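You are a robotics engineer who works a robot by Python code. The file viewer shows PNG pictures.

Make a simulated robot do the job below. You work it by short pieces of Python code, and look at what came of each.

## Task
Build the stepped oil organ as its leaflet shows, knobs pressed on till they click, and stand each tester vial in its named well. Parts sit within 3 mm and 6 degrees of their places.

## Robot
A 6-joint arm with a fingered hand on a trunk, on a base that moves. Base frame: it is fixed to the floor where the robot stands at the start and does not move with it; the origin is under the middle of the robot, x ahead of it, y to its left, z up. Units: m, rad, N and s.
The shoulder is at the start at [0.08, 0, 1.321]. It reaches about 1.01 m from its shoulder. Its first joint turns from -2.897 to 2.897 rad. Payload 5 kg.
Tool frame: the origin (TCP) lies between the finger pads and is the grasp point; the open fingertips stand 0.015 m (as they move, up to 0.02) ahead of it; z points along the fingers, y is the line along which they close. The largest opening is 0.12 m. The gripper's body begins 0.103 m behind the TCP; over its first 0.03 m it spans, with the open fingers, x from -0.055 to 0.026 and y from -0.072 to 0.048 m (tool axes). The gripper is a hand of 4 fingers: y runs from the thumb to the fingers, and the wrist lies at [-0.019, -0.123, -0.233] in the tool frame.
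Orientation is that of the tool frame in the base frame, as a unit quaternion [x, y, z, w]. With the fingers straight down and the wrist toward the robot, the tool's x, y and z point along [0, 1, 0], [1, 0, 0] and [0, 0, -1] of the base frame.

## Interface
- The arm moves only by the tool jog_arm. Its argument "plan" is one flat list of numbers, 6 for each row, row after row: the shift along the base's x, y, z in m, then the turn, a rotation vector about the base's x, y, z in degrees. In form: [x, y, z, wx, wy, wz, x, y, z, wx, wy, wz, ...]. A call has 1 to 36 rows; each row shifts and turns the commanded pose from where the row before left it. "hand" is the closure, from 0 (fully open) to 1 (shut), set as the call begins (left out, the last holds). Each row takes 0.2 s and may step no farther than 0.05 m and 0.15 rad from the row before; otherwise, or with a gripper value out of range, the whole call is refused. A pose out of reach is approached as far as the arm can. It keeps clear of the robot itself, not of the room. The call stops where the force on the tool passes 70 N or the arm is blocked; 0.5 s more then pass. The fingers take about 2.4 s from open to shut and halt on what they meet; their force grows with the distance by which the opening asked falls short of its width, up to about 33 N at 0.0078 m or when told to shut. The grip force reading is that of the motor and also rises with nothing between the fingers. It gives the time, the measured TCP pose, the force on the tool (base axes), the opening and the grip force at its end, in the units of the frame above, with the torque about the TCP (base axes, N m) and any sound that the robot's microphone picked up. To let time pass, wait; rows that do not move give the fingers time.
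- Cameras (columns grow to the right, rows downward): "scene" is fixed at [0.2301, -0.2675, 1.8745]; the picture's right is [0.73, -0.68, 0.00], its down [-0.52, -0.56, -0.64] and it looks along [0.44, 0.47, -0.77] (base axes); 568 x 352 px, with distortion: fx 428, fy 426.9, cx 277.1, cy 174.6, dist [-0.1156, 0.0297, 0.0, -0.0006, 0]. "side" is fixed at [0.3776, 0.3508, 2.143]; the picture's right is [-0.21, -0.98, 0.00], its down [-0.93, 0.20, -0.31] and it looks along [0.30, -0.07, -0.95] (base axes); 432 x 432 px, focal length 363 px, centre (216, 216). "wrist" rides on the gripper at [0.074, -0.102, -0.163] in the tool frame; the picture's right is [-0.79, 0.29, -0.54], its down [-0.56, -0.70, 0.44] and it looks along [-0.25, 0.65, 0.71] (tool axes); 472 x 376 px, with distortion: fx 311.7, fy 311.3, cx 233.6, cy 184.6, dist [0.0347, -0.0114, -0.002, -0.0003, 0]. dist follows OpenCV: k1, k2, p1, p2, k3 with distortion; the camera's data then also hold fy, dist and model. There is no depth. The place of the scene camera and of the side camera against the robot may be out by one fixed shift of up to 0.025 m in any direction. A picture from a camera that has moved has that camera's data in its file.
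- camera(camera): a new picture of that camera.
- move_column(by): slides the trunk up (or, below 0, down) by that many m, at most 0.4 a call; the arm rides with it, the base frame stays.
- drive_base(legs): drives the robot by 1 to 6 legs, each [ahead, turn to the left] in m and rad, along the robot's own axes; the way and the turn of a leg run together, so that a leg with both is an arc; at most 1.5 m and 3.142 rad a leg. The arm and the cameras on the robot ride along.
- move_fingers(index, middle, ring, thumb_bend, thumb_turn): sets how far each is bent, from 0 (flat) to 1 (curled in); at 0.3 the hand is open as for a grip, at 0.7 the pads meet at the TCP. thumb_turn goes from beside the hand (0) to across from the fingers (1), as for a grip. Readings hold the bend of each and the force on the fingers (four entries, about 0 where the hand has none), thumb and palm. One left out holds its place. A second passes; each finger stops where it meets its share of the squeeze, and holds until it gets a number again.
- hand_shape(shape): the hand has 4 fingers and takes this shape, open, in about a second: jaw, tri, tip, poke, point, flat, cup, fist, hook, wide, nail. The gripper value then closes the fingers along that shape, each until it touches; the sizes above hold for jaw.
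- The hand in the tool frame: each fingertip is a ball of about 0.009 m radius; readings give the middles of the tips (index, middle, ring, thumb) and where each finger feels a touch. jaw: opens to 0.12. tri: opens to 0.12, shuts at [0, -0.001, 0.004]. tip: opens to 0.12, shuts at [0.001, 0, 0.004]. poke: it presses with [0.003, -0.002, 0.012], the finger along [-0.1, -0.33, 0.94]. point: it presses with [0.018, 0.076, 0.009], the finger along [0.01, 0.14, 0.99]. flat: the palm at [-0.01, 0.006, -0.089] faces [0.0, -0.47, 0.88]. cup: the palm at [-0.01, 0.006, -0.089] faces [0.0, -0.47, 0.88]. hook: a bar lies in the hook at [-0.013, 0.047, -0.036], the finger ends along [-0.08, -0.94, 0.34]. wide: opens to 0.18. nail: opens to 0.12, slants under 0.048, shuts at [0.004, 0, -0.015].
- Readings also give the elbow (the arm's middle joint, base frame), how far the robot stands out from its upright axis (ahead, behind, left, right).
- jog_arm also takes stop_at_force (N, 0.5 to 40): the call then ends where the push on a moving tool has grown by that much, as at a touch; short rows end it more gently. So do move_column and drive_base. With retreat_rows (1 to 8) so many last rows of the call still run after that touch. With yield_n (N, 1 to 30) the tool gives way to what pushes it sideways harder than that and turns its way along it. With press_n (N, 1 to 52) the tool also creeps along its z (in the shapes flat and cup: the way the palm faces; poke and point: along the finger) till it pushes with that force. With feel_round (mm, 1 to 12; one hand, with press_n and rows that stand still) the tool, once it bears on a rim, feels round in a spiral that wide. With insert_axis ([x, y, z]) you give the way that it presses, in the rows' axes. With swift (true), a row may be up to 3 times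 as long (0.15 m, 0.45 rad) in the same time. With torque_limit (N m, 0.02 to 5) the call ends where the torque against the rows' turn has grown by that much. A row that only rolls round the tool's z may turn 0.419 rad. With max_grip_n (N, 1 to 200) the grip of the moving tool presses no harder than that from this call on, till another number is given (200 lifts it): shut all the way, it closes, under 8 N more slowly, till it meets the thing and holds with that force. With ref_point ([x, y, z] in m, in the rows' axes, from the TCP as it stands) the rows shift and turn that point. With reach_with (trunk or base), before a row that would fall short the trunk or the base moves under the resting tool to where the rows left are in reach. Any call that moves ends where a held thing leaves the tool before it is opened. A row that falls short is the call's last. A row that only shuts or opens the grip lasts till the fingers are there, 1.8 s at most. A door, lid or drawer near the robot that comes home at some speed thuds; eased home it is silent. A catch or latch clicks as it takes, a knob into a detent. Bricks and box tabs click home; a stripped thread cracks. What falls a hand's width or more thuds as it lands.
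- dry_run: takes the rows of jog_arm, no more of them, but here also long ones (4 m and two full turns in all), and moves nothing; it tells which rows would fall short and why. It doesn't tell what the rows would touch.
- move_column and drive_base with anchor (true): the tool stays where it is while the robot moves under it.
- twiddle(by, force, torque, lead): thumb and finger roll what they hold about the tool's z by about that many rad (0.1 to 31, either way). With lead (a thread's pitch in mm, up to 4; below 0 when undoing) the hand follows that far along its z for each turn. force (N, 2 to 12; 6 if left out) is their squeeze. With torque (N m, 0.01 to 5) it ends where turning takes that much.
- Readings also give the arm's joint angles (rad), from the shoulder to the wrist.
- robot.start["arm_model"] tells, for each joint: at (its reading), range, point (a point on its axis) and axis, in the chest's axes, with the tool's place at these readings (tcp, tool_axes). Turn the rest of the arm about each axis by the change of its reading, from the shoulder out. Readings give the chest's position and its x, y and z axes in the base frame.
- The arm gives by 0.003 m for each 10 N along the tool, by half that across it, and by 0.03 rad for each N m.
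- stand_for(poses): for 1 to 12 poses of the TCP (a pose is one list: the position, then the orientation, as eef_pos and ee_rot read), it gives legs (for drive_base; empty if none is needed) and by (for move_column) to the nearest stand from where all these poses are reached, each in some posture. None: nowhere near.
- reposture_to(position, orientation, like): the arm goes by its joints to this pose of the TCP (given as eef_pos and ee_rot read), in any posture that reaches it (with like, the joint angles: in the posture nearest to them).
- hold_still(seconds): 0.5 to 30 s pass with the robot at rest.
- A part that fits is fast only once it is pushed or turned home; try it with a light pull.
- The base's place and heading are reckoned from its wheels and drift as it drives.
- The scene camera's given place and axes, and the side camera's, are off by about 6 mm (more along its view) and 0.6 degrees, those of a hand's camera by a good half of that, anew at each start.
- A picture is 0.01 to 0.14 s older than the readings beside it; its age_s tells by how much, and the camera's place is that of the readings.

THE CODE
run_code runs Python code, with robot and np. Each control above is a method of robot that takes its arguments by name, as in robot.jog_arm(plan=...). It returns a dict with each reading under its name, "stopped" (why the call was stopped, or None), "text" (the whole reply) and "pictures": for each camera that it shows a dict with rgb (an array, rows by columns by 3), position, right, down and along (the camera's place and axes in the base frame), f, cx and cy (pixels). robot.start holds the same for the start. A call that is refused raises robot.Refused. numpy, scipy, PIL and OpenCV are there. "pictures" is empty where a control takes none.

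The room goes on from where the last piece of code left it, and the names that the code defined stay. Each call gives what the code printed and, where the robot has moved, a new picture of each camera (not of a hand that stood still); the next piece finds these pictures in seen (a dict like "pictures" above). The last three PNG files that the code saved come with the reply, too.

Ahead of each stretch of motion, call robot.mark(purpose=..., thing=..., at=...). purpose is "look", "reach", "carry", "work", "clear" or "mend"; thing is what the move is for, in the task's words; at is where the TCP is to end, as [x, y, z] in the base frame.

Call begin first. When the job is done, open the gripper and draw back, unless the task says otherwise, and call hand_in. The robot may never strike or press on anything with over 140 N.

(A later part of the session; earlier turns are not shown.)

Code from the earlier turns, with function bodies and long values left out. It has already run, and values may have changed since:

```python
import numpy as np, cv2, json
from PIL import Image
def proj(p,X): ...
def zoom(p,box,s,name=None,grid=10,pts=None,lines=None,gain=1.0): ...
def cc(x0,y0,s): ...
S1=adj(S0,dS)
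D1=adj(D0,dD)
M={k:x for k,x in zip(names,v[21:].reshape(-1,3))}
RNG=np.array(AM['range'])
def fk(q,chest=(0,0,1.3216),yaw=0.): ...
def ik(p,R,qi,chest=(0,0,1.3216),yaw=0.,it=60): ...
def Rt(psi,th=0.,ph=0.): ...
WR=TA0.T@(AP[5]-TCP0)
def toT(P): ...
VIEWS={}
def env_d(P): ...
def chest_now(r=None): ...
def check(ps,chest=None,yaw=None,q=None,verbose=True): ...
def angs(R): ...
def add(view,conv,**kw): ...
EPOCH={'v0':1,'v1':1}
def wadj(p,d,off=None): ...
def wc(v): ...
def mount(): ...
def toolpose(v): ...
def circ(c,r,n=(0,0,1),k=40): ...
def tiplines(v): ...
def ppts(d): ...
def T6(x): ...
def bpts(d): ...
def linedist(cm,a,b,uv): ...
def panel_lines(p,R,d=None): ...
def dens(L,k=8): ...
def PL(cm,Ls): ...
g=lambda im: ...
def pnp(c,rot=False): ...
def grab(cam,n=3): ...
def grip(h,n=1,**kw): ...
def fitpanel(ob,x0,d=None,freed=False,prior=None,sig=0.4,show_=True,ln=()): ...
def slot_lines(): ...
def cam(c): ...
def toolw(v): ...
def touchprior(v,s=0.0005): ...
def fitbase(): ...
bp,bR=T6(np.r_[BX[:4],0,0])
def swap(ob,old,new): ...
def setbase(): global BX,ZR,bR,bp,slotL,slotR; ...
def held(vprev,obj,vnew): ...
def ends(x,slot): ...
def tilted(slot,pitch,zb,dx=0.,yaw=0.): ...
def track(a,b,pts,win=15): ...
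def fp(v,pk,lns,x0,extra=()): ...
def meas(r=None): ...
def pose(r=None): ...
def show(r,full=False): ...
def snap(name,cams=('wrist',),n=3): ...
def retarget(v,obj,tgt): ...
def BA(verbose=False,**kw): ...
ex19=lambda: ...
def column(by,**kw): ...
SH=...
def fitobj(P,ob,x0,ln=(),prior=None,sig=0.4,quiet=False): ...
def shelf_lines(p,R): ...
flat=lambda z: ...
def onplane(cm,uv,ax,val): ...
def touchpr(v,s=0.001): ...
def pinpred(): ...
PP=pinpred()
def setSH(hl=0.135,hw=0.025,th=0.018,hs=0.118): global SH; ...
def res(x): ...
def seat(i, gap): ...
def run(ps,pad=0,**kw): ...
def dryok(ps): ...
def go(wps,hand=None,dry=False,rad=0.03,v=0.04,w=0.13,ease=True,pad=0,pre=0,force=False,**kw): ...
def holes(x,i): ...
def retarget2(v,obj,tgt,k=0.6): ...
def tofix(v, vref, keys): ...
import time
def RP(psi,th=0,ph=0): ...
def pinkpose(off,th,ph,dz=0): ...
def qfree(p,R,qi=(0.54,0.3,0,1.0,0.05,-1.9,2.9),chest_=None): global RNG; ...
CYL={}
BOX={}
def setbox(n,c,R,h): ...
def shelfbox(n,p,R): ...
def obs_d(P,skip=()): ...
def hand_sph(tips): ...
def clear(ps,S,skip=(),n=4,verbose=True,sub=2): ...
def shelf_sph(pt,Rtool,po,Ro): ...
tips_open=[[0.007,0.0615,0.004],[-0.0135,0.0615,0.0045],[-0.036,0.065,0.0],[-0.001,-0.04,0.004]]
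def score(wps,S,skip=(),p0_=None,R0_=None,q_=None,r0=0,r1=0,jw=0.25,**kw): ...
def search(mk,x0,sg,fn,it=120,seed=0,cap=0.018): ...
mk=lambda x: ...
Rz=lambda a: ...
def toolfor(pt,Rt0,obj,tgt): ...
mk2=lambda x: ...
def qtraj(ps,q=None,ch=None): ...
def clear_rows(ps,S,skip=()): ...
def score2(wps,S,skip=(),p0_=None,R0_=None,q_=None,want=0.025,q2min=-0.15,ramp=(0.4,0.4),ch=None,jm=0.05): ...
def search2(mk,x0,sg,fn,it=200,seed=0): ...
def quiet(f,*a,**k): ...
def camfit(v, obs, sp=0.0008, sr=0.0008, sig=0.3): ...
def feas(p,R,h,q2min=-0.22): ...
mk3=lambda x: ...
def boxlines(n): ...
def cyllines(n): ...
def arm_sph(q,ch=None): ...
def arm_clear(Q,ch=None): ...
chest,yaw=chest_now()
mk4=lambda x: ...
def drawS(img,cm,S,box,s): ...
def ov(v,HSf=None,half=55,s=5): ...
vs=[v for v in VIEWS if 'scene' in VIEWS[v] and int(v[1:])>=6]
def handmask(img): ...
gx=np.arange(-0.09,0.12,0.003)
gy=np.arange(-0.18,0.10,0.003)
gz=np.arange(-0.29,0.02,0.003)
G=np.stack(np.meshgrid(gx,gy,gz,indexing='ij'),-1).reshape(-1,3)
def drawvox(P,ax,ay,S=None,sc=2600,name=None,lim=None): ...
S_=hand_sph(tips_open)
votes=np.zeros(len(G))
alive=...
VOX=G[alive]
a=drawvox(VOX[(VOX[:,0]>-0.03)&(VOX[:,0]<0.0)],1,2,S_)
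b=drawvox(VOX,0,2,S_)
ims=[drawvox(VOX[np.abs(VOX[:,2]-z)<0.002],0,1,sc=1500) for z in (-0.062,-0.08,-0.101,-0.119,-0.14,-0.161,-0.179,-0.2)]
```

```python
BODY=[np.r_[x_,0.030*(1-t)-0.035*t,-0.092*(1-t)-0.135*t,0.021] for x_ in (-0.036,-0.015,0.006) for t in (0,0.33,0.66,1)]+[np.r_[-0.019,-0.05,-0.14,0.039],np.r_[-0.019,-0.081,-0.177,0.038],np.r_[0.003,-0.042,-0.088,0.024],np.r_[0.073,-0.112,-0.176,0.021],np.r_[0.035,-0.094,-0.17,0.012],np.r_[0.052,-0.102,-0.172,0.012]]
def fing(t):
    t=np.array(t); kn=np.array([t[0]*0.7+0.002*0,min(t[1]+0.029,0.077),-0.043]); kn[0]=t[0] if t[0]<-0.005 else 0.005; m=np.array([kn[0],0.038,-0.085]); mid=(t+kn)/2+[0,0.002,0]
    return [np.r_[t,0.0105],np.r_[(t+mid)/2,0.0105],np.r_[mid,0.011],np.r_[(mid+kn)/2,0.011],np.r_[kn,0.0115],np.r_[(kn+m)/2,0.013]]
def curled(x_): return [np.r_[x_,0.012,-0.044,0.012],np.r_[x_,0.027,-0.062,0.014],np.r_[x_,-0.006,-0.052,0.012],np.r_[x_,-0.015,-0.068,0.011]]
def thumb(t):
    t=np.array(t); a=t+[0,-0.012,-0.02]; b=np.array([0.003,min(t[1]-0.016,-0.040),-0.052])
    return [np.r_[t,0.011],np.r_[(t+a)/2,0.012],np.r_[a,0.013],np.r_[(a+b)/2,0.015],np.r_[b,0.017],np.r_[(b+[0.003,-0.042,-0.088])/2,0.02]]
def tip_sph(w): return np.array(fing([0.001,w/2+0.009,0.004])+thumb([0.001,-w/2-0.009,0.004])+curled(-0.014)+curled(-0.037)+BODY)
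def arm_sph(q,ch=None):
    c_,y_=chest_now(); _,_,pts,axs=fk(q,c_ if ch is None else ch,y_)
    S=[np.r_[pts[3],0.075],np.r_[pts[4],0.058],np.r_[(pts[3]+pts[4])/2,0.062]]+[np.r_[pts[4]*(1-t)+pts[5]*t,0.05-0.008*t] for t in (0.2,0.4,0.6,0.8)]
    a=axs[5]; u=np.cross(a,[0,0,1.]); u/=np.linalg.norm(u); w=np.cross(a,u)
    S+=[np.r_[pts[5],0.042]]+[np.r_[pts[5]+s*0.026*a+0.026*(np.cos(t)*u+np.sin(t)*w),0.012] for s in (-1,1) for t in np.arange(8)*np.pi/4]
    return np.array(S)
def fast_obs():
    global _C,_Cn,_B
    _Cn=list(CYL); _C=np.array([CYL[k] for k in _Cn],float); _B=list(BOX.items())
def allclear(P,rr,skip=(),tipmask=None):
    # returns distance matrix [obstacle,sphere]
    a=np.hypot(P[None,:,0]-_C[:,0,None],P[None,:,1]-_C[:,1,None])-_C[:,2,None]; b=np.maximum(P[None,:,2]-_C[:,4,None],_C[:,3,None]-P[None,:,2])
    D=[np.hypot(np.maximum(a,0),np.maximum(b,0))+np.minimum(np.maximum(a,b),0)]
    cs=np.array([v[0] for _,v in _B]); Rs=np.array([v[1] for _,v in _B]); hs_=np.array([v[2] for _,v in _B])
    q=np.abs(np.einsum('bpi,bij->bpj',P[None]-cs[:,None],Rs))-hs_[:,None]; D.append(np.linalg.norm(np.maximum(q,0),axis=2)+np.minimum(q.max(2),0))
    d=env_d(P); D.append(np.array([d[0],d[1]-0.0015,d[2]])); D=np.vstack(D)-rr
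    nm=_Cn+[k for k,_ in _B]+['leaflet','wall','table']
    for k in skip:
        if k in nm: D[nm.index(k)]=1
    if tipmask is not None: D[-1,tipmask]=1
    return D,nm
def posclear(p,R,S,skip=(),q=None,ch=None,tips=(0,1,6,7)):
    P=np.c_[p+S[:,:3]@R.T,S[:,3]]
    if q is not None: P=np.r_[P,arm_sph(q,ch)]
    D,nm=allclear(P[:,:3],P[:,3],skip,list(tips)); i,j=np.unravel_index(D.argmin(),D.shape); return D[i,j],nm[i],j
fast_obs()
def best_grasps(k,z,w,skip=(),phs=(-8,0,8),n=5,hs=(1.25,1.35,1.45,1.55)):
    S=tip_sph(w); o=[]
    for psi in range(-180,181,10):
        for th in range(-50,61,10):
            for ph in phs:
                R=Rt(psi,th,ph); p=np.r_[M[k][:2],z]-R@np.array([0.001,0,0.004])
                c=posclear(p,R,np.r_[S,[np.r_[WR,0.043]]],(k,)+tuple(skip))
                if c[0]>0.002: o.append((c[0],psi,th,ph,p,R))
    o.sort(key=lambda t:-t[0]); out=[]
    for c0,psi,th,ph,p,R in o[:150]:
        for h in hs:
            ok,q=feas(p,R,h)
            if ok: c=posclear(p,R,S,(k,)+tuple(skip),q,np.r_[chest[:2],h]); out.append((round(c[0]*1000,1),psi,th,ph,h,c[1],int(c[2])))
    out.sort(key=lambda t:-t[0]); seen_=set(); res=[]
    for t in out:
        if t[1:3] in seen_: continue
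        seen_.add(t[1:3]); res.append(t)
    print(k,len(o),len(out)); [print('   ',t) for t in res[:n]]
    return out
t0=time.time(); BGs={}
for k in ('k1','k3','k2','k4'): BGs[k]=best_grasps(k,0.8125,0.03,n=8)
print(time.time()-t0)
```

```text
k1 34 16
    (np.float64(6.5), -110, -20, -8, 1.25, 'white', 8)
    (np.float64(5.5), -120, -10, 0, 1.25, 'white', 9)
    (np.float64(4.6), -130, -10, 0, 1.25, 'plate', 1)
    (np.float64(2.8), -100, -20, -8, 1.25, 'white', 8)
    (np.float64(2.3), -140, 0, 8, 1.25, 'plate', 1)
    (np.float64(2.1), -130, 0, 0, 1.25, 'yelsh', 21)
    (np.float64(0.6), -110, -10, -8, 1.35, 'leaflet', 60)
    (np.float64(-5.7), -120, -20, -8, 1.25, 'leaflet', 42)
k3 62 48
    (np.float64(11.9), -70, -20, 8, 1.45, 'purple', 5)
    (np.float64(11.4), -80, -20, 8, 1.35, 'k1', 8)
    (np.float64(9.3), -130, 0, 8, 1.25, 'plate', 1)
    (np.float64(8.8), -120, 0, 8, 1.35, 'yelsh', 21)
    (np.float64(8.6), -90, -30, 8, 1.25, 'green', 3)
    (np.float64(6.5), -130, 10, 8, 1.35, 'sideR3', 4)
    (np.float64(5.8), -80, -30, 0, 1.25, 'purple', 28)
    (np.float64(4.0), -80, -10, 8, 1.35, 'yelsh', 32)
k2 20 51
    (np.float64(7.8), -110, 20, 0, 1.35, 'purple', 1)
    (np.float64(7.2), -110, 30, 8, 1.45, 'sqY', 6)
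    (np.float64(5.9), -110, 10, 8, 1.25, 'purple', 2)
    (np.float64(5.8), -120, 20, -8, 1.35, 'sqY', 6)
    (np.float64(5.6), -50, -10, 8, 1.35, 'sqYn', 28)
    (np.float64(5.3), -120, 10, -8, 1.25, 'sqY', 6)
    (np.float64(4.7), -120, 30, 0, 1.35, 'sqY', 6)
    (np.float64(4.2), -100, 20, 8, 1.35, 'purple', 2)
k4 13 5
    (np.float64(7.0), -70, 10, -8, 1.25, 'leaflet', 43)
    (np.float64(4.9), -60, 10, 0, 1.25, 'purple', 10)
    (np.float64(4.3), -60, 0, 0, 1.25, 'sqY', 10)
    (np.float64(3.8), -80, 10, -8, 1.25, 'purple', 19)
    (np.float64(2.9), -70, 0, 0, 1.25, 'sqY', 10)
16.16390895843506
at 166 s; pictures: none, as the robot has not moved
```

```python
ca=cc(130,110,8)
camfit('v43',[('white',ca(370,184)),('sqY',ca(1016,123))]+[(k,uv) for k,uv in []])
c43=cam('v43')
def vial_lines(xy,rc=0.0105,rb=0.0115):
    return [circ(np.r_[xy,0.8655],rc,k=24),circ(np.r_[xy,0.842],rc,k=24),circ(np.r_[xy,0.836],rb,k=24),circ(np.r_[xy,0.8005],rb,k=24)]
def knob_lines(xy,r=0.0083,h=0.014,z0=0.8): return [circ(np.r_[xy,z0],r,k=24),circ(np.r_[xy,z0+h],r,k=24)]
Ls=sum([knob_lines(M[k][:2]) for k in ('k1','k2','k3')],[])+sum([vial_lines(M[k][:2]) for k in ('white','yellow','green')],[])
zoom(VIEWS['v43']['wrist'],(130,100,280,250),8,'a.png',gain=1.3,lines=PL(c43,Ls),grid=0)
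for v in VIEWS:
    cm=cam(v); o=[]
    for k in ('k1','k2','k3','k4','purple','green','sqY'):
        uv=proj(cm,M[k])[0]; z=(M[k]-cm['position'])@np.array(cm['along'])
        if z>0 and 0<uv[0]<472 and 0<uv[1]<376 and not (uv[0]>235 and uv[1]>100 and uv[1]<310) and z<0.55: o.append((k,int(uv[0]),int(uv[1]),round(z,2)))
    if o: print(v,o)
```

```text
v43 off [ 0.4  0.2  0.6 -0.1 -0.3  0.2] res [-0.   0.   0.1 -0.2]
v0 [('k1', 24, 132, np.float64(0.46)), ('k2', 77, 125, np.float64(0.51)), ('k3', 69, 161, np.float64(0.47)), ('purple', 118, 120, np.float64(0.49)), ('green', 121, 167, np.float64(0.45)), ('sqY', 99, 76, np.float64(0.48))]
v1 [('k1', 128, 238, np.float64(0.43)), ('k2', 111, 198, np.float64(0.47)), ('k3', 159, 203, np.float64(0.47)), ('k4', 105, 154, np.float64(0.52)), ('purple', 124, 148, np.float64(0.46)), ('green', 182, 150, np.float64(0.47)), ('sqY', 70, 152, np.float64(0.41))]
v2 [('k1', 134, 235, np.float64(0.43)), ('k2', 118, 195, np.float64(0.47)), ('k3', 165, 201, np.float64(0.48)), ('k4', 112, 152, np.float64(0.53)), ('purple', 132, 147, np.float64(0.46)), ('green', 189, 149, np.float64(0.48)), ('sqY', 79, 150, np.float64(0.42))]
v3 [('sqY', 188, 98, np.float64(0.52))]
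v4 [('k3', 309, 98, np.float64(0.51)), ('purple', 270, 53, np.float64(0.5)), ('green', 317, 44, np.float64(0.52)), ('sqY', 240, 56, np.float64(0.45))]
v5 [('k3', 309, 99, np.float64(0.51)), ('purple', 270, 55, np.float64(0.5)), ('green', 317, 46, np.float64(0.52)), ('sqY', 240, 58, np.float64(0.45))]
v6 [('k2', 53, 364, np.float64(0.29)), ('k3', 131, 347, np.float64(0.3)), ('k4', 37, 283, np.float64(0.35)), ('purple', 52, 284, np.float64(0.28)), ('green', 145, 255, np.float64(0.3))]
v7 [('k2', 35, 368, np.float64(0.27)), ('k3', 118, 358, np.float64(0.28)), ('k4', 34, 282, np.float64(0.34)), ('purple', 47, 278, np.float64(0.28)), ('green', 145, 259, np.float64(0.29))]
v8 [('k2', 27, 357, np.float64(0.27)), ('k3', 112, 347, np.float64(0.28)), ('k4', 24, 271, np.float64(0.33)), ('purple', 38, 268, np.float64(0.27)), ('green', 139, 248, np.float64(0.29))]
v9 [('k2', 15, 354, np.float64(0.26)), ('k3', 106, 342, np.float64(0.27)), ('k4', 7, 264, np.float64(0.31)), ('purple', 26, 262, np.float64(0.26)), ('green', 134, 242, np.float64(0.28))]
v10 [('k2', 17, 371, np.float64(0.26)), ('k3', 109, 351, np.float64(0.27)), ('k4', 1, 280, np.float64(0.31)), ('purple', 22, 278, np.float64(0.25)), ('green', 131, 249, np.float64(0.28))]
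v11 [('k2', 19, 372, np.float64(0.26)), ('k3', 109, 352, np.float64(0.28)), ('k4', 2, 281, np.float64(0.31)), ('purple', 23, 281, np.float64(0.26)), ('green', 131, 252, np.float64(0.28))]
v12 [('k2', 19, 372, np.float64(0.26)), ('k3', 109, 352, np.float64(0.28)), ('k4', 2, 281, np.float64(0.31)), ('purple', 23, 281, np.float64(0.26)), ('green', 131, 252, np.float64(0.28))]
v13 [('k2', 0, 369, np.float64(0.24)), ('k3', 100, 349, np.float64(0.26)), ('purple', 9, 267, np.float64(0.24)), ('green', 126, 240, np.float64(0.27))]
v14 [('k3', 98, 350, np.float64(0.25)), ('purple', 7, 268, np.float64(0.24)), ('green', 124, 241, np.float64(0.27))]
v15 [('k1', 91, 373, np.float64(0.32)), ('k2', 59, 316, np.float64(0.35)), ('k3', 125, 305, np.float64(0.36)), ('k4', 41, 251, np.float64(0.4)), ('purple', 61, 250, np.float64(0.34)), ('green', 140, 230, np.float64(0.37))]
v16 [('k2', 266, 82, np.float64(0.54)), ('purple', 270, 34, np.float64(0.53)), ('sqY', 244, 34, np.float64(0.48))]
v17 [('k2', 266, 82, np.float64(0.54)), ('purple', 270, 35, np.float64(0.53)), ('sqY', 244, 34, np.float64(0.48))]
v18 [('k2', 266, 82, np.float64(0.54)), ('purple', 270, 34, np.float64(0.53)), ('sqY', 244, 34, np.float64(0.48))]
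v19 [('k1', 186, 207, np.float64(0.4)), ('k2', 151, 174, np.float64(0.43)), ('k3', 202, 170, np.float64(0.44)), ('k4', 126, 136, np.float64(0.48)), ('purple', 155, 118, np.float64(0.42)), ('green', 214, 109, np.float64(0.45)), ('sqY', 105, 127, np.float64(0.37))]
v20 [('k1', 176, 201, np.float64(0.38)), ('k2', 140, 166, np.float64(0.41)), ('k3', 193, 163, np.float64(0.43)), ('k4', 114, 125, np.float64(0.46)), ('purple', 145, 107, np.float64(0.4)), ('green', 207, 101, np.float64(0.43)), ('sqY', 93, 114, np.float64(0.35))]
v21 [('k1', 176, 191, np.float64(0.37)), ('k2', 139, 155, np.float64(0.4)), ('k3', 193, 153, np.float64(0.42)), ('k4', 112, 114, np.float64(0.45)), ('purple', 144, 94, np.float64(0.39)), ('green', 208, 89, np.float64(0.42)), ('sqY', 89, 99, np.float64(0.34))]
v22 [('k1', 192, 187, np.float64(0.49)), ('k2', 167, 157, np.float64(0.53)), ('k3', 208, 159, np.float64(0.54)), ('purple', 176, 112, np.float64(0.52)), ('green', 225, 112, np.float64(0.54)), ('sqY', 138, 115, np.float64(0.47))]
v33 [('k1', 416, 339, np.float64(0.53)), ('k3', 444, 356, np.float64(0.55))]
v35 [('sqY', 321, 89, np.float64(0.44))]
v36 [('sqY', 336, 74, np.float64(0.42))]
v40 [('k1', 190, 183, np.float64(0.41)), ('k2', 226, 170, np.float64(0.47)), ('k3', 228, 213, np.float64(0.44))]
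v41 [('k1', 193, 175, np.float64(0.39)), ('k2', 229, 161, np.float64(0.45)), ('k3', 232, 207, np.float64(0.42))]
v42 [('k1', 209, 166, np.float64(0.37))]
v43 [('k1', 184, 186, np.float64(0.42)), ('k2', 220, 171, np.float64(0.47)), ('k3', 223, 214, np.float64(0.44))]
v47 [('k1', 152, 249, np.float64(0.39)), ('k2', 190, 223, np.float64(0.45)), ('k3', 198, 271, np.float64(0.42)), ('k4', 232, 207, np.float64(0.52)), ('sqY', 221, 171, np.float64(0.43))]
v48 [('k1', 159, 235, np.float64(0.38)), ('k2', 201, 213, np.float64(0.43)), ('k3', 204, 263, np.float64(0.4))]
v49 [('k1', 173, 227, np.float64(0.36)), ('k2', 215, 204, np.float64(0.41)), ('k3', 219, 256, np.float64(0.38))]
at 166 s; pictures: a.png
```

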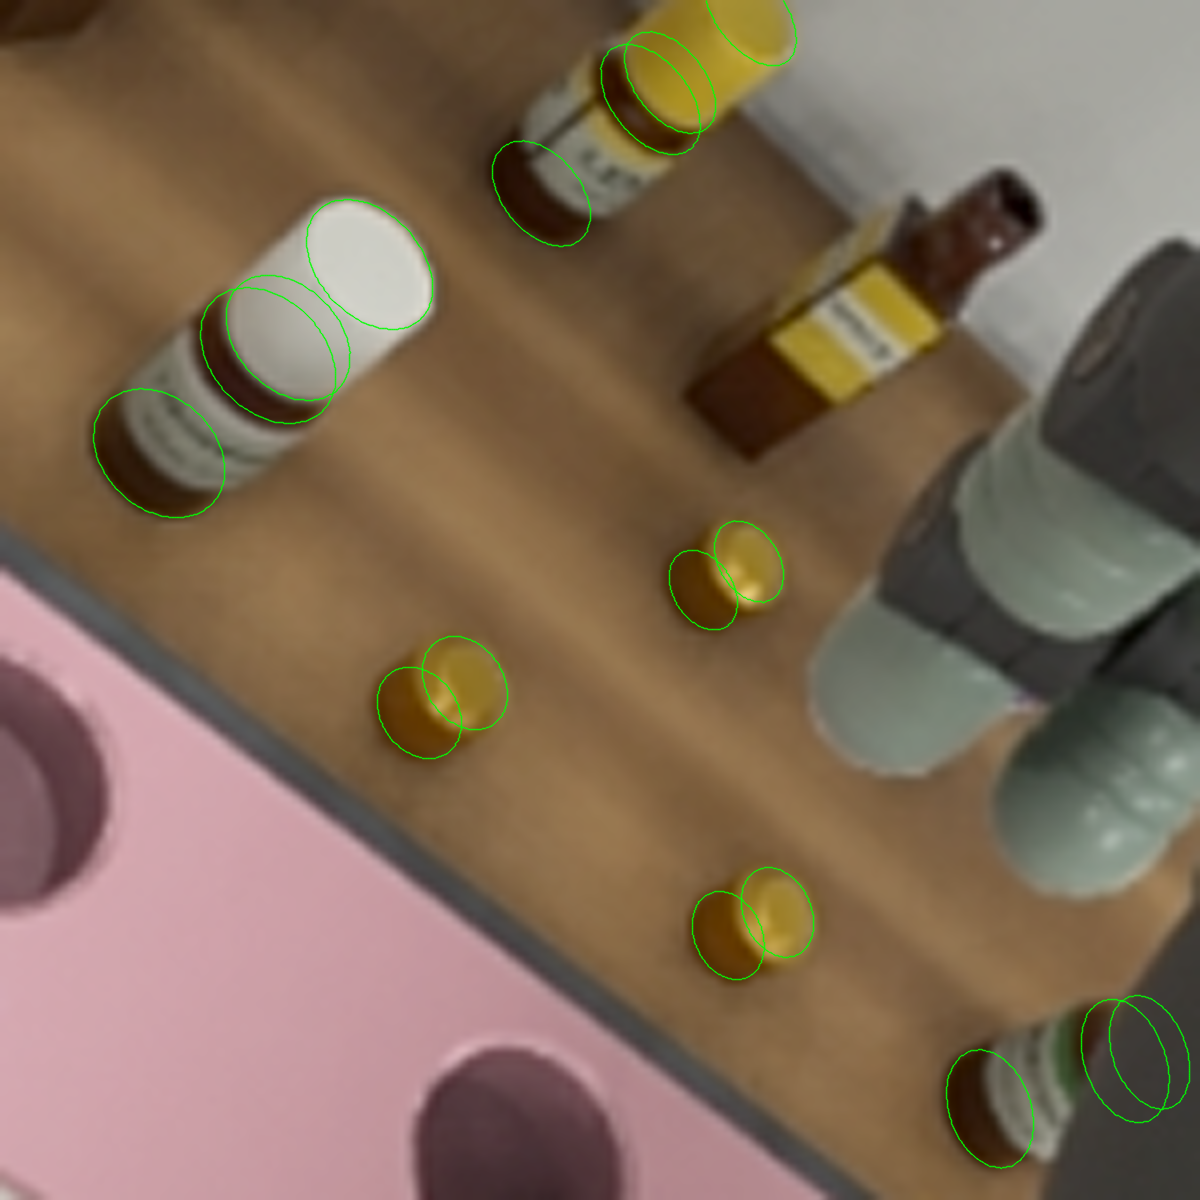

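```python
Ls=sum([knob_lines(M[k][:2],0.009,0.014) for k in ('k1','k2','k3','k4')],[])+sum([vial_lines(M[k][:2],0.011,0.012) for k in ('purple','green')],[])
a=zoom(VIEWS['v13']['wrist'],(70,320,130,376),10,None,gain=1.3,grid=0); b=zoom(VIEWS['v13']['wrist'],(70,320,130,376),10,None,gain=1.3,grid=0,lines=PL(cam('v13'),Ls))
a2=zoom(VIEWS['v7']['wrist'],(88,320,148,376),10,None,gain=1.3,grid=0); b2=zoom(VIEWS['v7']['wrist'],(88,320,148,376),10,None,gain=1.3,grid=0,lines=PL(cam('v7'),Ls))
Image.fromarray(np.vstack([np.hstack([a,b]),np.hstack([a2,b2])])).save('a.png')
zoom(VIEWS['v21']['wrist'],(0,40,240,240),5,'b.png',gain=1.3,lines=PL(cam('v21'),Ls))
zoom(VIEWS['v34']['wrist'],(60,10,290,160),5.5,'c.png',gain=1.3)
```

```text
at 166 s; pictures: a.png, b.png, c.png
```

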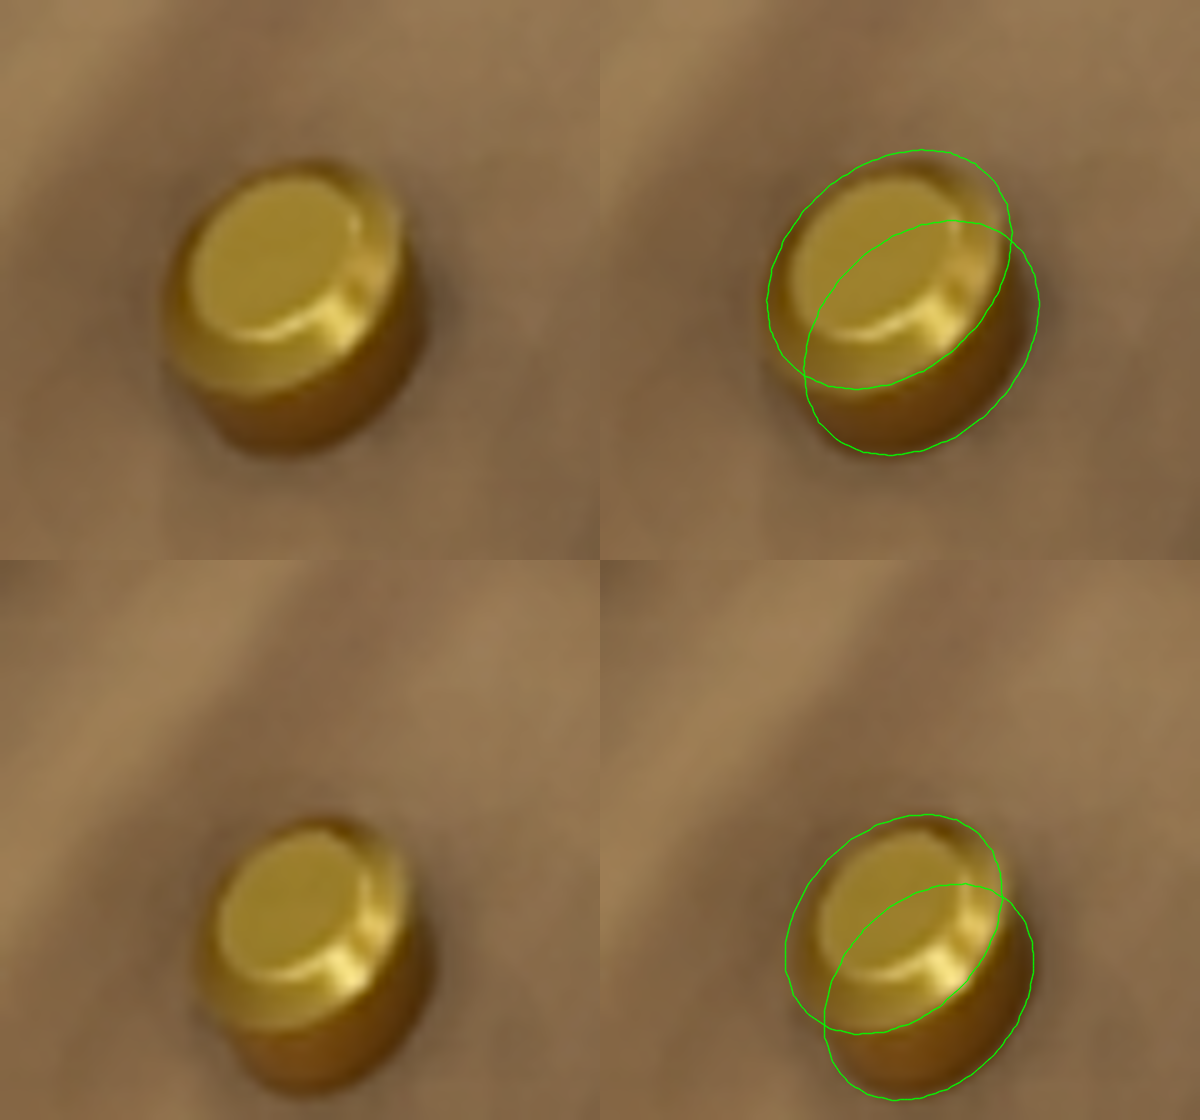

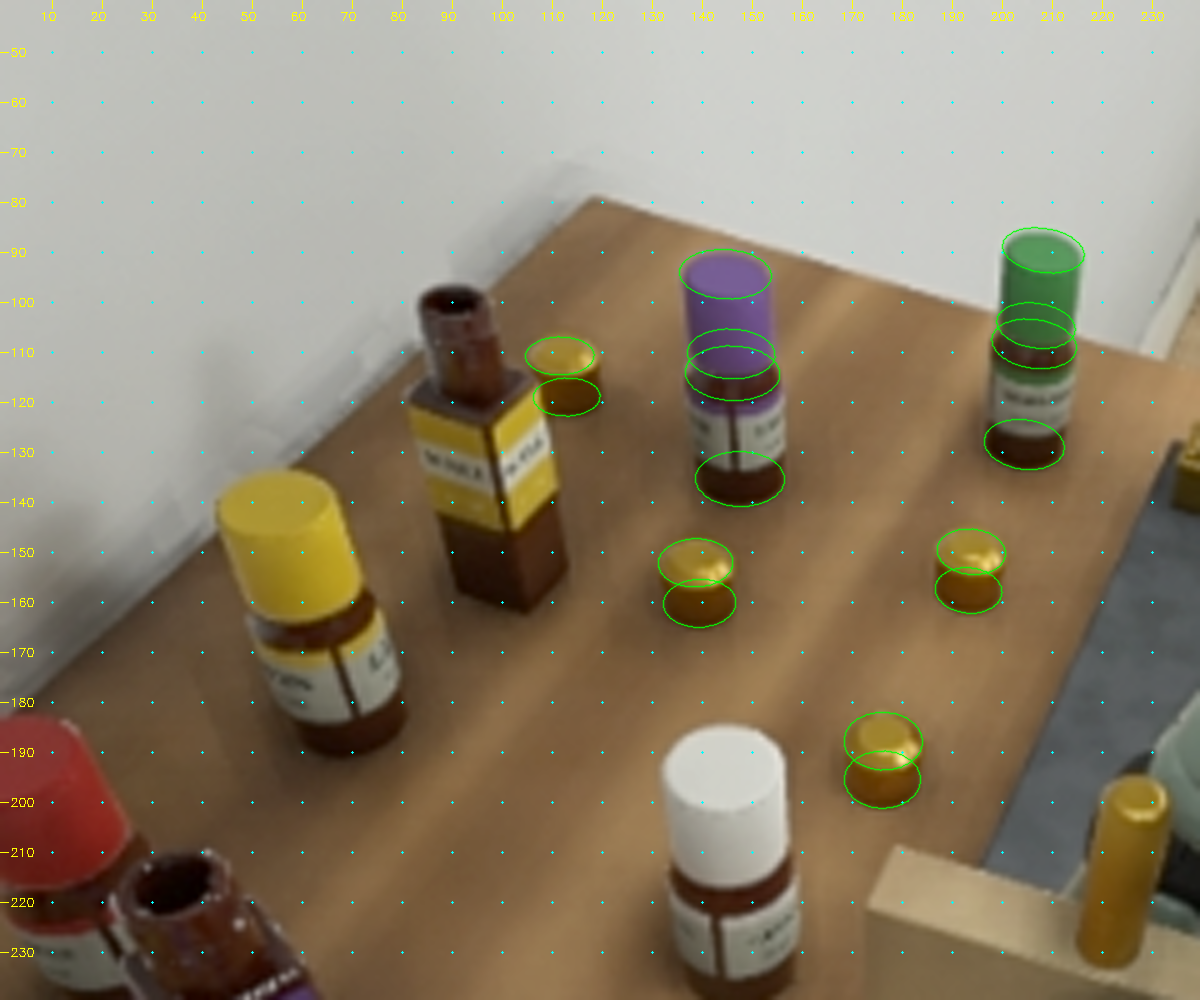

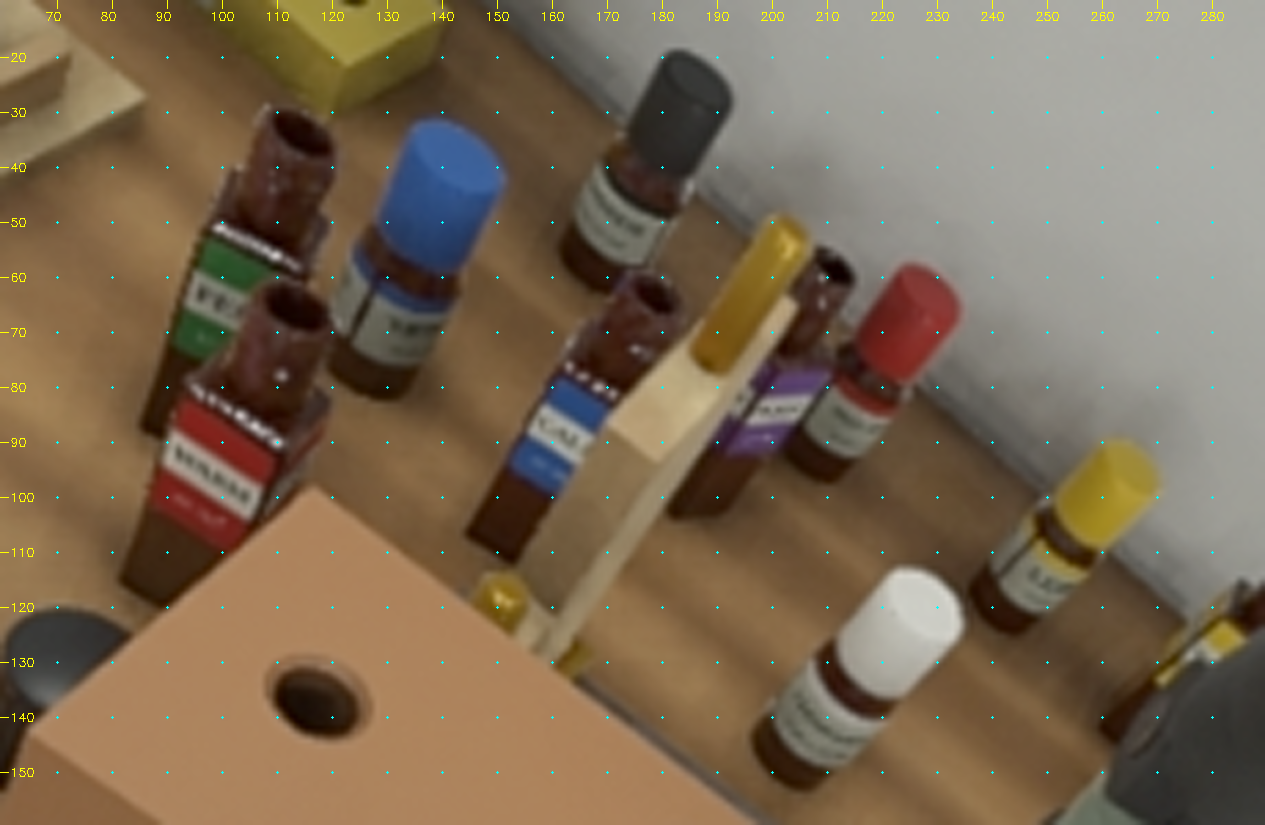

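```python
from scipy.optimize import minimize
for k in ('white','green','purple','blue','orange','teal','red','yellow','black'):
    CYL[k]=[M[k][0],M[k][1],0.011,0.84,0.866]; CYL[k+'b']=[M[k][0],M[k][1],0.012,0.80,0.84]
for k in ('sqY','sqB','sqG','sqP','sqR'): CYL[k]=[M[k][0],M[k][1],0.0158,0.80,0.862]; CYL[k+'n']=[M[k][0],M[k][1],0.008,0.86,0.8845]
for k in ('k1','k2','k3','k4','k5','k6'): CYL[k]=[M[k][0],M[k][1],0.009,0.80,0.817]
print(M['bBR'],M['bBL'],M['bFL'],M['bFR'],BOX['plate'])
c_=np.mean([M[k] for k in ('bBR','bBL','bFL','bFR')],0); setbox('plate',[c_[0],c_[1],0.8068],bR,[0.1,0.139,0.0068]); setbox('plate2',[c_[0],c_[1],0.8105],bR,[0.094,0.133,0.0105])
fast_obs()
def opt_grasp(k,z,w,starts,skip=(),phmax=8,hs=None,sph=None):
    S=tip_sph(w) if sph is None else sph; out=[]
    for s in starts:
        st={}
        def f(x):
            ph=np.clip(x[2],-phmax,phmax); h=np.clip(x[3]/200,1.15,1.56) if hs is None else hs
            R=Rt(x[0],x[1],ph); p=np.r_[M[k][:2],z]-R@np.array([0.001,0,0.004]); ch=np.r_[chest[:2],h]
            if 'q' not in st: st['q']=feas(p,R,h)[1]
            q,e=ik(p,R,st['q'],ch,yaw,it=15); mar=np.minimum(q-RNG[:,0],RNG[:,1]-q)[[0,1,3,4,5,6]].min()
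            c=posclear(p,R,S,(k,k+'b')+tuple(skip),q,ch); st['c']=c; st['qq']=q
            return -c[0]*1000+e*3000+max(0.06-mar,0)*300+max(-0.2-q[1],0)*300+max(0.25-q[3],0)*100+0.01*abs(ph)
        x0=np.array([s[0],s[1],s[2],s[3]*200.]); r=minimize(f,x0,method='Nelder-Mead',options=dict(maxfev=160,initial_simplex=np.r_[[x0],x0+np.diag([8,7,5,8.])])); f(r.x)
        out.append((round(-r.fun,1),np.round([r.x[0],r.x[1],np.clip(r.x[2],-phmax,phmax)],1).tolist(),round(float(np.clip(r.x[3]/200,1.15,1.56)),2) if hs is None else hs,st['c'][1],int(st['c'][2])))
    out.sort(key=lambda t:-t[0]); print(k,skip); [print('    ',t) for t in out[:4]]; return out
t0=time.time()
opt_grasp('k1',0.812,0.028,[(-110,-20,-6,1.25),(-130,-5,0,1.25),(-50,-35,5,1.25),(-80,-25,-5,1.25)])
opt_grasp('k1',0.812,0.028,[(-110,-20,-6,1.25),(-90,-15,0,1.25),(-70,-20,5,1.25)],skip=('white','whiteb'))
opt_grasp('k1',0.812,0.028,[(-110,10,-6,1.35),(-130,10,0,1.35),(-50,0,5,1.35),(-20,0,0,1.35),(0,0,0,1.35)],skip=('yelsh',))
opt_grasp('k3',0.812,0.028,[(-70,-20,6,1.35),(-130,0,6,1.25),(-100,-10,5,1.25)])
opt_grasp('k3',0.812,0.028,[(-70,10,6,1.35),(-130,10,6,1.25),(-40,0,5,1.35)],skip=('yelsh',))
opt_grasp('k2',0.812,0.028,[(-110,20,0,1.35),(-50,-10,6,1.35),(-120,30,0,1.3),(-70,10,0,1.3)])
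opt_grasp('k4',0.812,0.028,[(-70,10,-5,1.25),(-60,0,0,1.25),(-120,20,0,1.2),(-20,-10,0,1.2),(-100,10,-5,1.2)])
print(time.time()-t0)
```

```text
[ 0.7943 -0.1418  0.8124] [0.8088 0.1351 0.8124] [0.6105 0.1467 0.8124] [ 0.594  -0.1316  0.8124] (array([0.7017, 0.0021, 0.8105]), array([[ 0.9984,  0.0563,  0.    ],
       [-0.0563,  0.9984, -0.    ],
       [-0.    ,  0.    ,  1.    ]]), array([0.1   , 0.14  , 0.0105]))
k1 ()
     (np.float64(10.2), [-119.6, -17.5, -5.2], 1.26, 'whiteb', 8)
     (np.float64(10.1), [-119.6, -17.5, -5.3], 1.26, 'plate', 0)
     (np.float64(10.1), [-119.8, -17.2, -5.1], 1.27, 'plate', 0)
     (np.float64(4.1), [-45.2, -15.2, -8.0], 1.29, 'plate', 6)
k1 ('white', 'whiteb')
     (np.float64(18.3), [-87.8, -16.9, -0.3], 1.32, 'table', 8)
     (np.float64(18.3), [-87.8, -17.0, -0.3], 1.29, 'k3', 2)
     (np.float64(18.3), [-87.6, -17.7, -0.5], 1.38, 'plate', 6)
k1 ('yelsh',)
     (np.float64(12.3), [-79.8, 16.3, -8.0], 1.37, 'plate', 7)
     (np.float64(12.3), [-79.8, 16.3, -8.0], 1.55, 'whiteb', 8)
     (np.float64(12.3), [-79.8, 16.3, -8.0], 1.53, 'whiteb', 8)
     (np.float64(8.6), [-127.0, -10.2, 6.2], 1.3, 'plate', 0)
k3 ()
     (np.float64(15.5), [-71.9, -18.0, 4.1], 1.36, 'greenb', 2)
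     (np.float64(12.2), [-127.7, -4.8, 8.0], 1.26, 'plate', 0)
     (np.float64(12.2), [-127.7, -4.8, 8.0], 1.26, 'yelsh', 20)
k3 ('yelsh',)
     (np.float64(14.9), [-118.1, 6.8, 6.2], 1.37, 'green', 4)
     (np.float64(13.6), [-72.0, -9.5, 8.0], 1.37, 'plate', 7)
     (np.float64(13.6), [-72.0, -9.5, 8.0], 1.4, 'table', 8)
k2 ()
     (np.float64(11.3), [-111.8, 24.5, 3.0], 1.38, 'sqY', 6)
     (np.float64(11.3), [-113.0, 25.4, 0.1], 1.38, 'purpleb', 0)
     (np.float64(9.4), [-47.5, -5.9, 7.7], 1.35, 'purpleb', 2)
     (np.float64(9.3), [-47.9, -6.1, 8.0], 1.31, 'sqYn', 5)
k4 ()
     (np.float64(13.7), [-65.2, 6.8, -5.9], 1.23, 'wall', 4)
     (np.float64(13.3), [-64.6, 6.7, -5.2], 1.24, 'purple', 10)
     (np.float64(12.9), [-68.1, 9.3, -8.0], 1.18, 'purple', 19)
     (np.float64(6.4), [-50.0, 2.1, 8.0], 1.28, 'purple', 10)
22.688891649246216
at 166 s; pictures: none, as the robot has not moved
```

```python
def place_table(th,ph,pins=('L1','L2','L3','R1','R2','R3'),hs=(1.22,1.26,1.30,1.35,1.40)):
    S=tip_sph(0.026)
    for k in pins:
        o=[]
        for h in hs:
            ch=np.r_[chest[:2],h]; good=[]
            for psi in range(-130,41,10):
                R=Rt(psi,th,ph); cs=[]
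                for dz in (0.0035,0.028):
                    p=PP[k]+[0,0,dz]-R@np.array([0.001,0,0.004]); ok,q=feas(p,R,h)
                    if not ok: break
                    own={'1':'brown','2':'pink','3':'yelsh'}[k[1]]
                    cs.append(posclear(p,R,S,('pin'+k,own,'side'+k),q,ch)[0])
                if len(cs)==2 and min(cs)>0.007: good.append(psi)
            o.append('%4d..%4d(%2d)'%(good[0],good[-1],len(good)) if good else '       -      ')
        print('  ',k,' | '.join(o))
t0=time.time()
for nm,th,ph in (('k1',-17,-5),('k2',24,2),('k4',7,-5)):
    print(nm); place_table(th,ph)
print(time.time()-t0)
```

```text
k1
   L1        -       |        -       |        -       |        -       |        -      
   L2        -       |        -       |        -       |        -       |        -      
   L3        -       |        -       |        -       |  -30..  30( 3) |  -30..  40( 4)
   R1  -70.. -70( 1) |  -90.. -70( 3) |  -90.. -70( 3) |  -90.. -70( 3) |  -90.. -70( 3)
   R2  -70.. -70( 1) |  -70.. -70( 1) |  -70.. -70( 1) |  -70.. -70( 1) |  -70.. -70( 1)
   R3  -30.. -20( 2) |  -30..  30( 3) |  -30..  40( 4) |  -30..  40( 4) |  -30..  40( 4)
k2
   L1        -       | -100.. -60( 2) | -110.. -60( 6) | -120.. -60( 7) | -130.. -60( 5)
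   L2        -       |  -90.. -60( 4) | -100.. -60( 5) | -120.. -60( 7) | -130.. -60( 8)
   L3        -       |  -70.. -30( 5) | -100.. -10(10) | -110..   0(12) | -110..  10(13)
   R1 -120.. -50( 8) | -120.. -50( 8) | -120.. -50( 8) | -120.. -50( 8) | -120.. -50( 8)
   R2 -120.. -50( 8) | -120.. -50( 8) | -120.. -50( 8) | -120.. -50( 8) | -120.. -50( 8)
   R3 -110..  10(13) | -110..  10(13) | -110..  10(13) | -110..  10(13) | -110..   0(12)
k4
   L1        -       |        -       |        -       |  -90.. -80( 2) | -110.. -80( 4)
   L2        -       |        -       |        -       |  -80.. -80( 1) | -100.. -80( 3)
   L3        -       |        -       |        -       |  -60.. -10( 6) |  -90..  10(11)
   R1  -80.. -60( 3) | -110.. -60( 6) | -120.. -60( 7) | -120.. -60( 7) | -120.. -60( 7)
   R2  -70.. -60( 2) | -100.. -60( 5) | -120.. -60( 7) | -120.. -60( 7) | -120.. -60( 7)
   R3  -80.. -10( 8) |  -90..  10(11) |  -90..  20(12) |  -90..  20(12) |  -90..  20(12)
29.02710771560669
at 166 s; pictures: none, as the robot has not moved
```

```python
WELL={}
for i,row in ((3,('yellow','orange','green')),(2,('purple','teal','black')),(1,('red','blue','white'))):
    p_,R_=seat(i,-0.0275)
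    for j,k in enumerate(row): WELL[k]=p_+R_@np.array(SH['w%d'%(j+1)])
print({k:np.round(v,3) for k,v in WELL.items()})
CYL0={k:list(v) for k,v in CYL.items()}
def putvial(k,xy=None,z=None):
    if xy is None: xy=WELL[k][:2]; z=WELL[k][2]-0.012
    CYL[k]=[xy[0],xy[1],0.011,z+0.04,z+0.066]; CYL[k+'b']=[xy[0],xy[1],0.012,z,z+0.04]; fast_obs()
def putknob(k,pin): CYL[k]=[PP[pin][0],PP[pin][1],0.009,PP[pin][2]-0.0105,PP[pin][2]+0.007]; fast_obs()
def restore():
    CYL.clear(); CYL.update({k:list(v) for k,v in CYL0.items()}); fast_obs()
def global_grasp(k,z,w,phmax=25,n=400,top=5,seed=0,skip=()):
    rng=np.random.default_rng(seed); S=np.r_[tip_sph(w),[np.r_[WR,0.043]]]; o=[]
    for psi in range(-180,91,15):
        for th in range(-45,91,15):
            for ph in (-phmax,-phmax/2,0,phmax/2,phmax):
                R=Rt(psi,th,ph); p=np.r_[M[k][:2],z]-R@np.array([0.001,0,0.004])
                c=posclear(p,R,S,(k,k+'b')+tuple(skip))[0]
                if c>0: o.append((c,psi,th,ph,p,R))
    o.sort(key=lambda t:-t[0]); out=[]
    for c0,psi,th,ph,p,R in o[:120]:
        for h in (1.25,1.35,1.45,1.55):
            ok,q=feas(p,R,h)
            if ok: out.append((posclear(p,R,S[:-1],(k,k+'b')+tuple(skip),q,np.r_[chest[:2],h])[0],psi,th,ph,h))
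    out.sort(key=lambda t:-t[0]); st=[]
    for t in out:
        if all(abs(t[1]-s[0])+abs(t[2]-s[1])>30 for s in st): st.append(t[1:])
        if len(st)>=top: break
    if not st: print(k,'none'); return
    return opt_grasp(k,z,w,st,skip=skip,phmax=phmax)
t0=time.time()
for k,pin in zip(('k6','k5','k2','k3','k4','k1'),('L1','L2','L3','R1','R2','R3')): putknob(k,pin)
try:
    for k in ('green','orange','yellow','purple','black','teal','white','red','blue'):
        if k not in ('orange','teal'): global_grasp(k,0.857,0.034,top=3)
        putvial(k)
finally: restore()
print(time.time()-t0)
```

```text
{'yellow': array([0.767, 0.066, 0.956]), 'orange': array([ 0.764, -0.002,  0.956]), 'green': array([ 0.76 , -0.07 ,  0.956]), 'purple': array([0.709, 0.069, 0.916]), 'teal': array([0.706, 0.001, 0.916]), 'black': array([ 0.702, -0.067,  0.916]), 'red': array([0.651, 0.073, 0.877]), 'blue': array([0.648, 0.005, 0.877]), 'white': array([ 0.644, -0.063,  0.877])}
green ()
     (np.float64(30.5), [-88.1, -29.7, 24.8], 1.34, 'leaflet', 43)
     (np.float64(29.5), [-72.2, -32.8, 15.8], 1.37, 'slotR', 6)
     (np.float64(28.9), [-75.5, -42.5, 19.3], 1.34, 'k2', 43)
yellow ()
     (np.float64(23.6), [-40.4, -7.7, 23.2], 1.41, 'sqY', 0)
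     (np.float64(22.2), [-44.2, -9.6, 22.1], 1.25, 'sqY', 0)
     (np.float64(18.8), [-16.7, -6.7, 19.3], 1.32, 'sqYn', 16)
purple ()
     (np.float64(33.5), [-17.3, 29.8, -2.1], 1.15, 'yelsh', 32)
     (np.float64(26.9), [-39.5, -40.2, 9.0], 1.4, 'sqYn', 11)
     (np.float64(26.1), [-37.4, -41.2, 6.5], 1.38, 'sqYn', 28)
black ()
     (np.float64(37.2), [-65.9, -2.0, 25.0], 1.25, 'red', 0)
     (np.float64(27.4), [49.3, -49.7, -25.0], 1.23, 'sqP', 7)
     (np.float64(24.0), [23.3, -38.7, 3.6], 1.23, 'sqP', 8)
white ()
     (np.float64(16.6), [-29.4, -38.4, -0.2], 1.37, 'yelsh', 32)
     (np.float64(14.8), [-90.1, -26.9, 12.5], 1.25, 'sqPn', 10)
     (np.float64(14.2), [-56.6, -45.0, -7.6], 1.24, 'sqBn', 10)
red ()
     (np.float64(14.3), [-76.4, -8.7, 25.0], 1.21, 'sqP', 7)
     (np.float64(10.9), [20.8, -2.5, 13.8], 1.44, 'leaflet', 51)
     (np.float64(9.1), [-87.4, 29.8, -7.0], 1.53, 'sqPn', 9)
blue ()
     (np.float64(14.7), [-74.4, -12.7, 25.0], 1.23, 'sqG', 6)
     (np.float64(13.9), [-67.9, -43.5, 1.1], 1.28, 'sqG', 6)
     (np.float64(11.3), [34.0, -10.9, -5.5], 1.27, 'sqB', 6)
72.622061252594
at 166 s; pictures: none, as the robot has not moved
```

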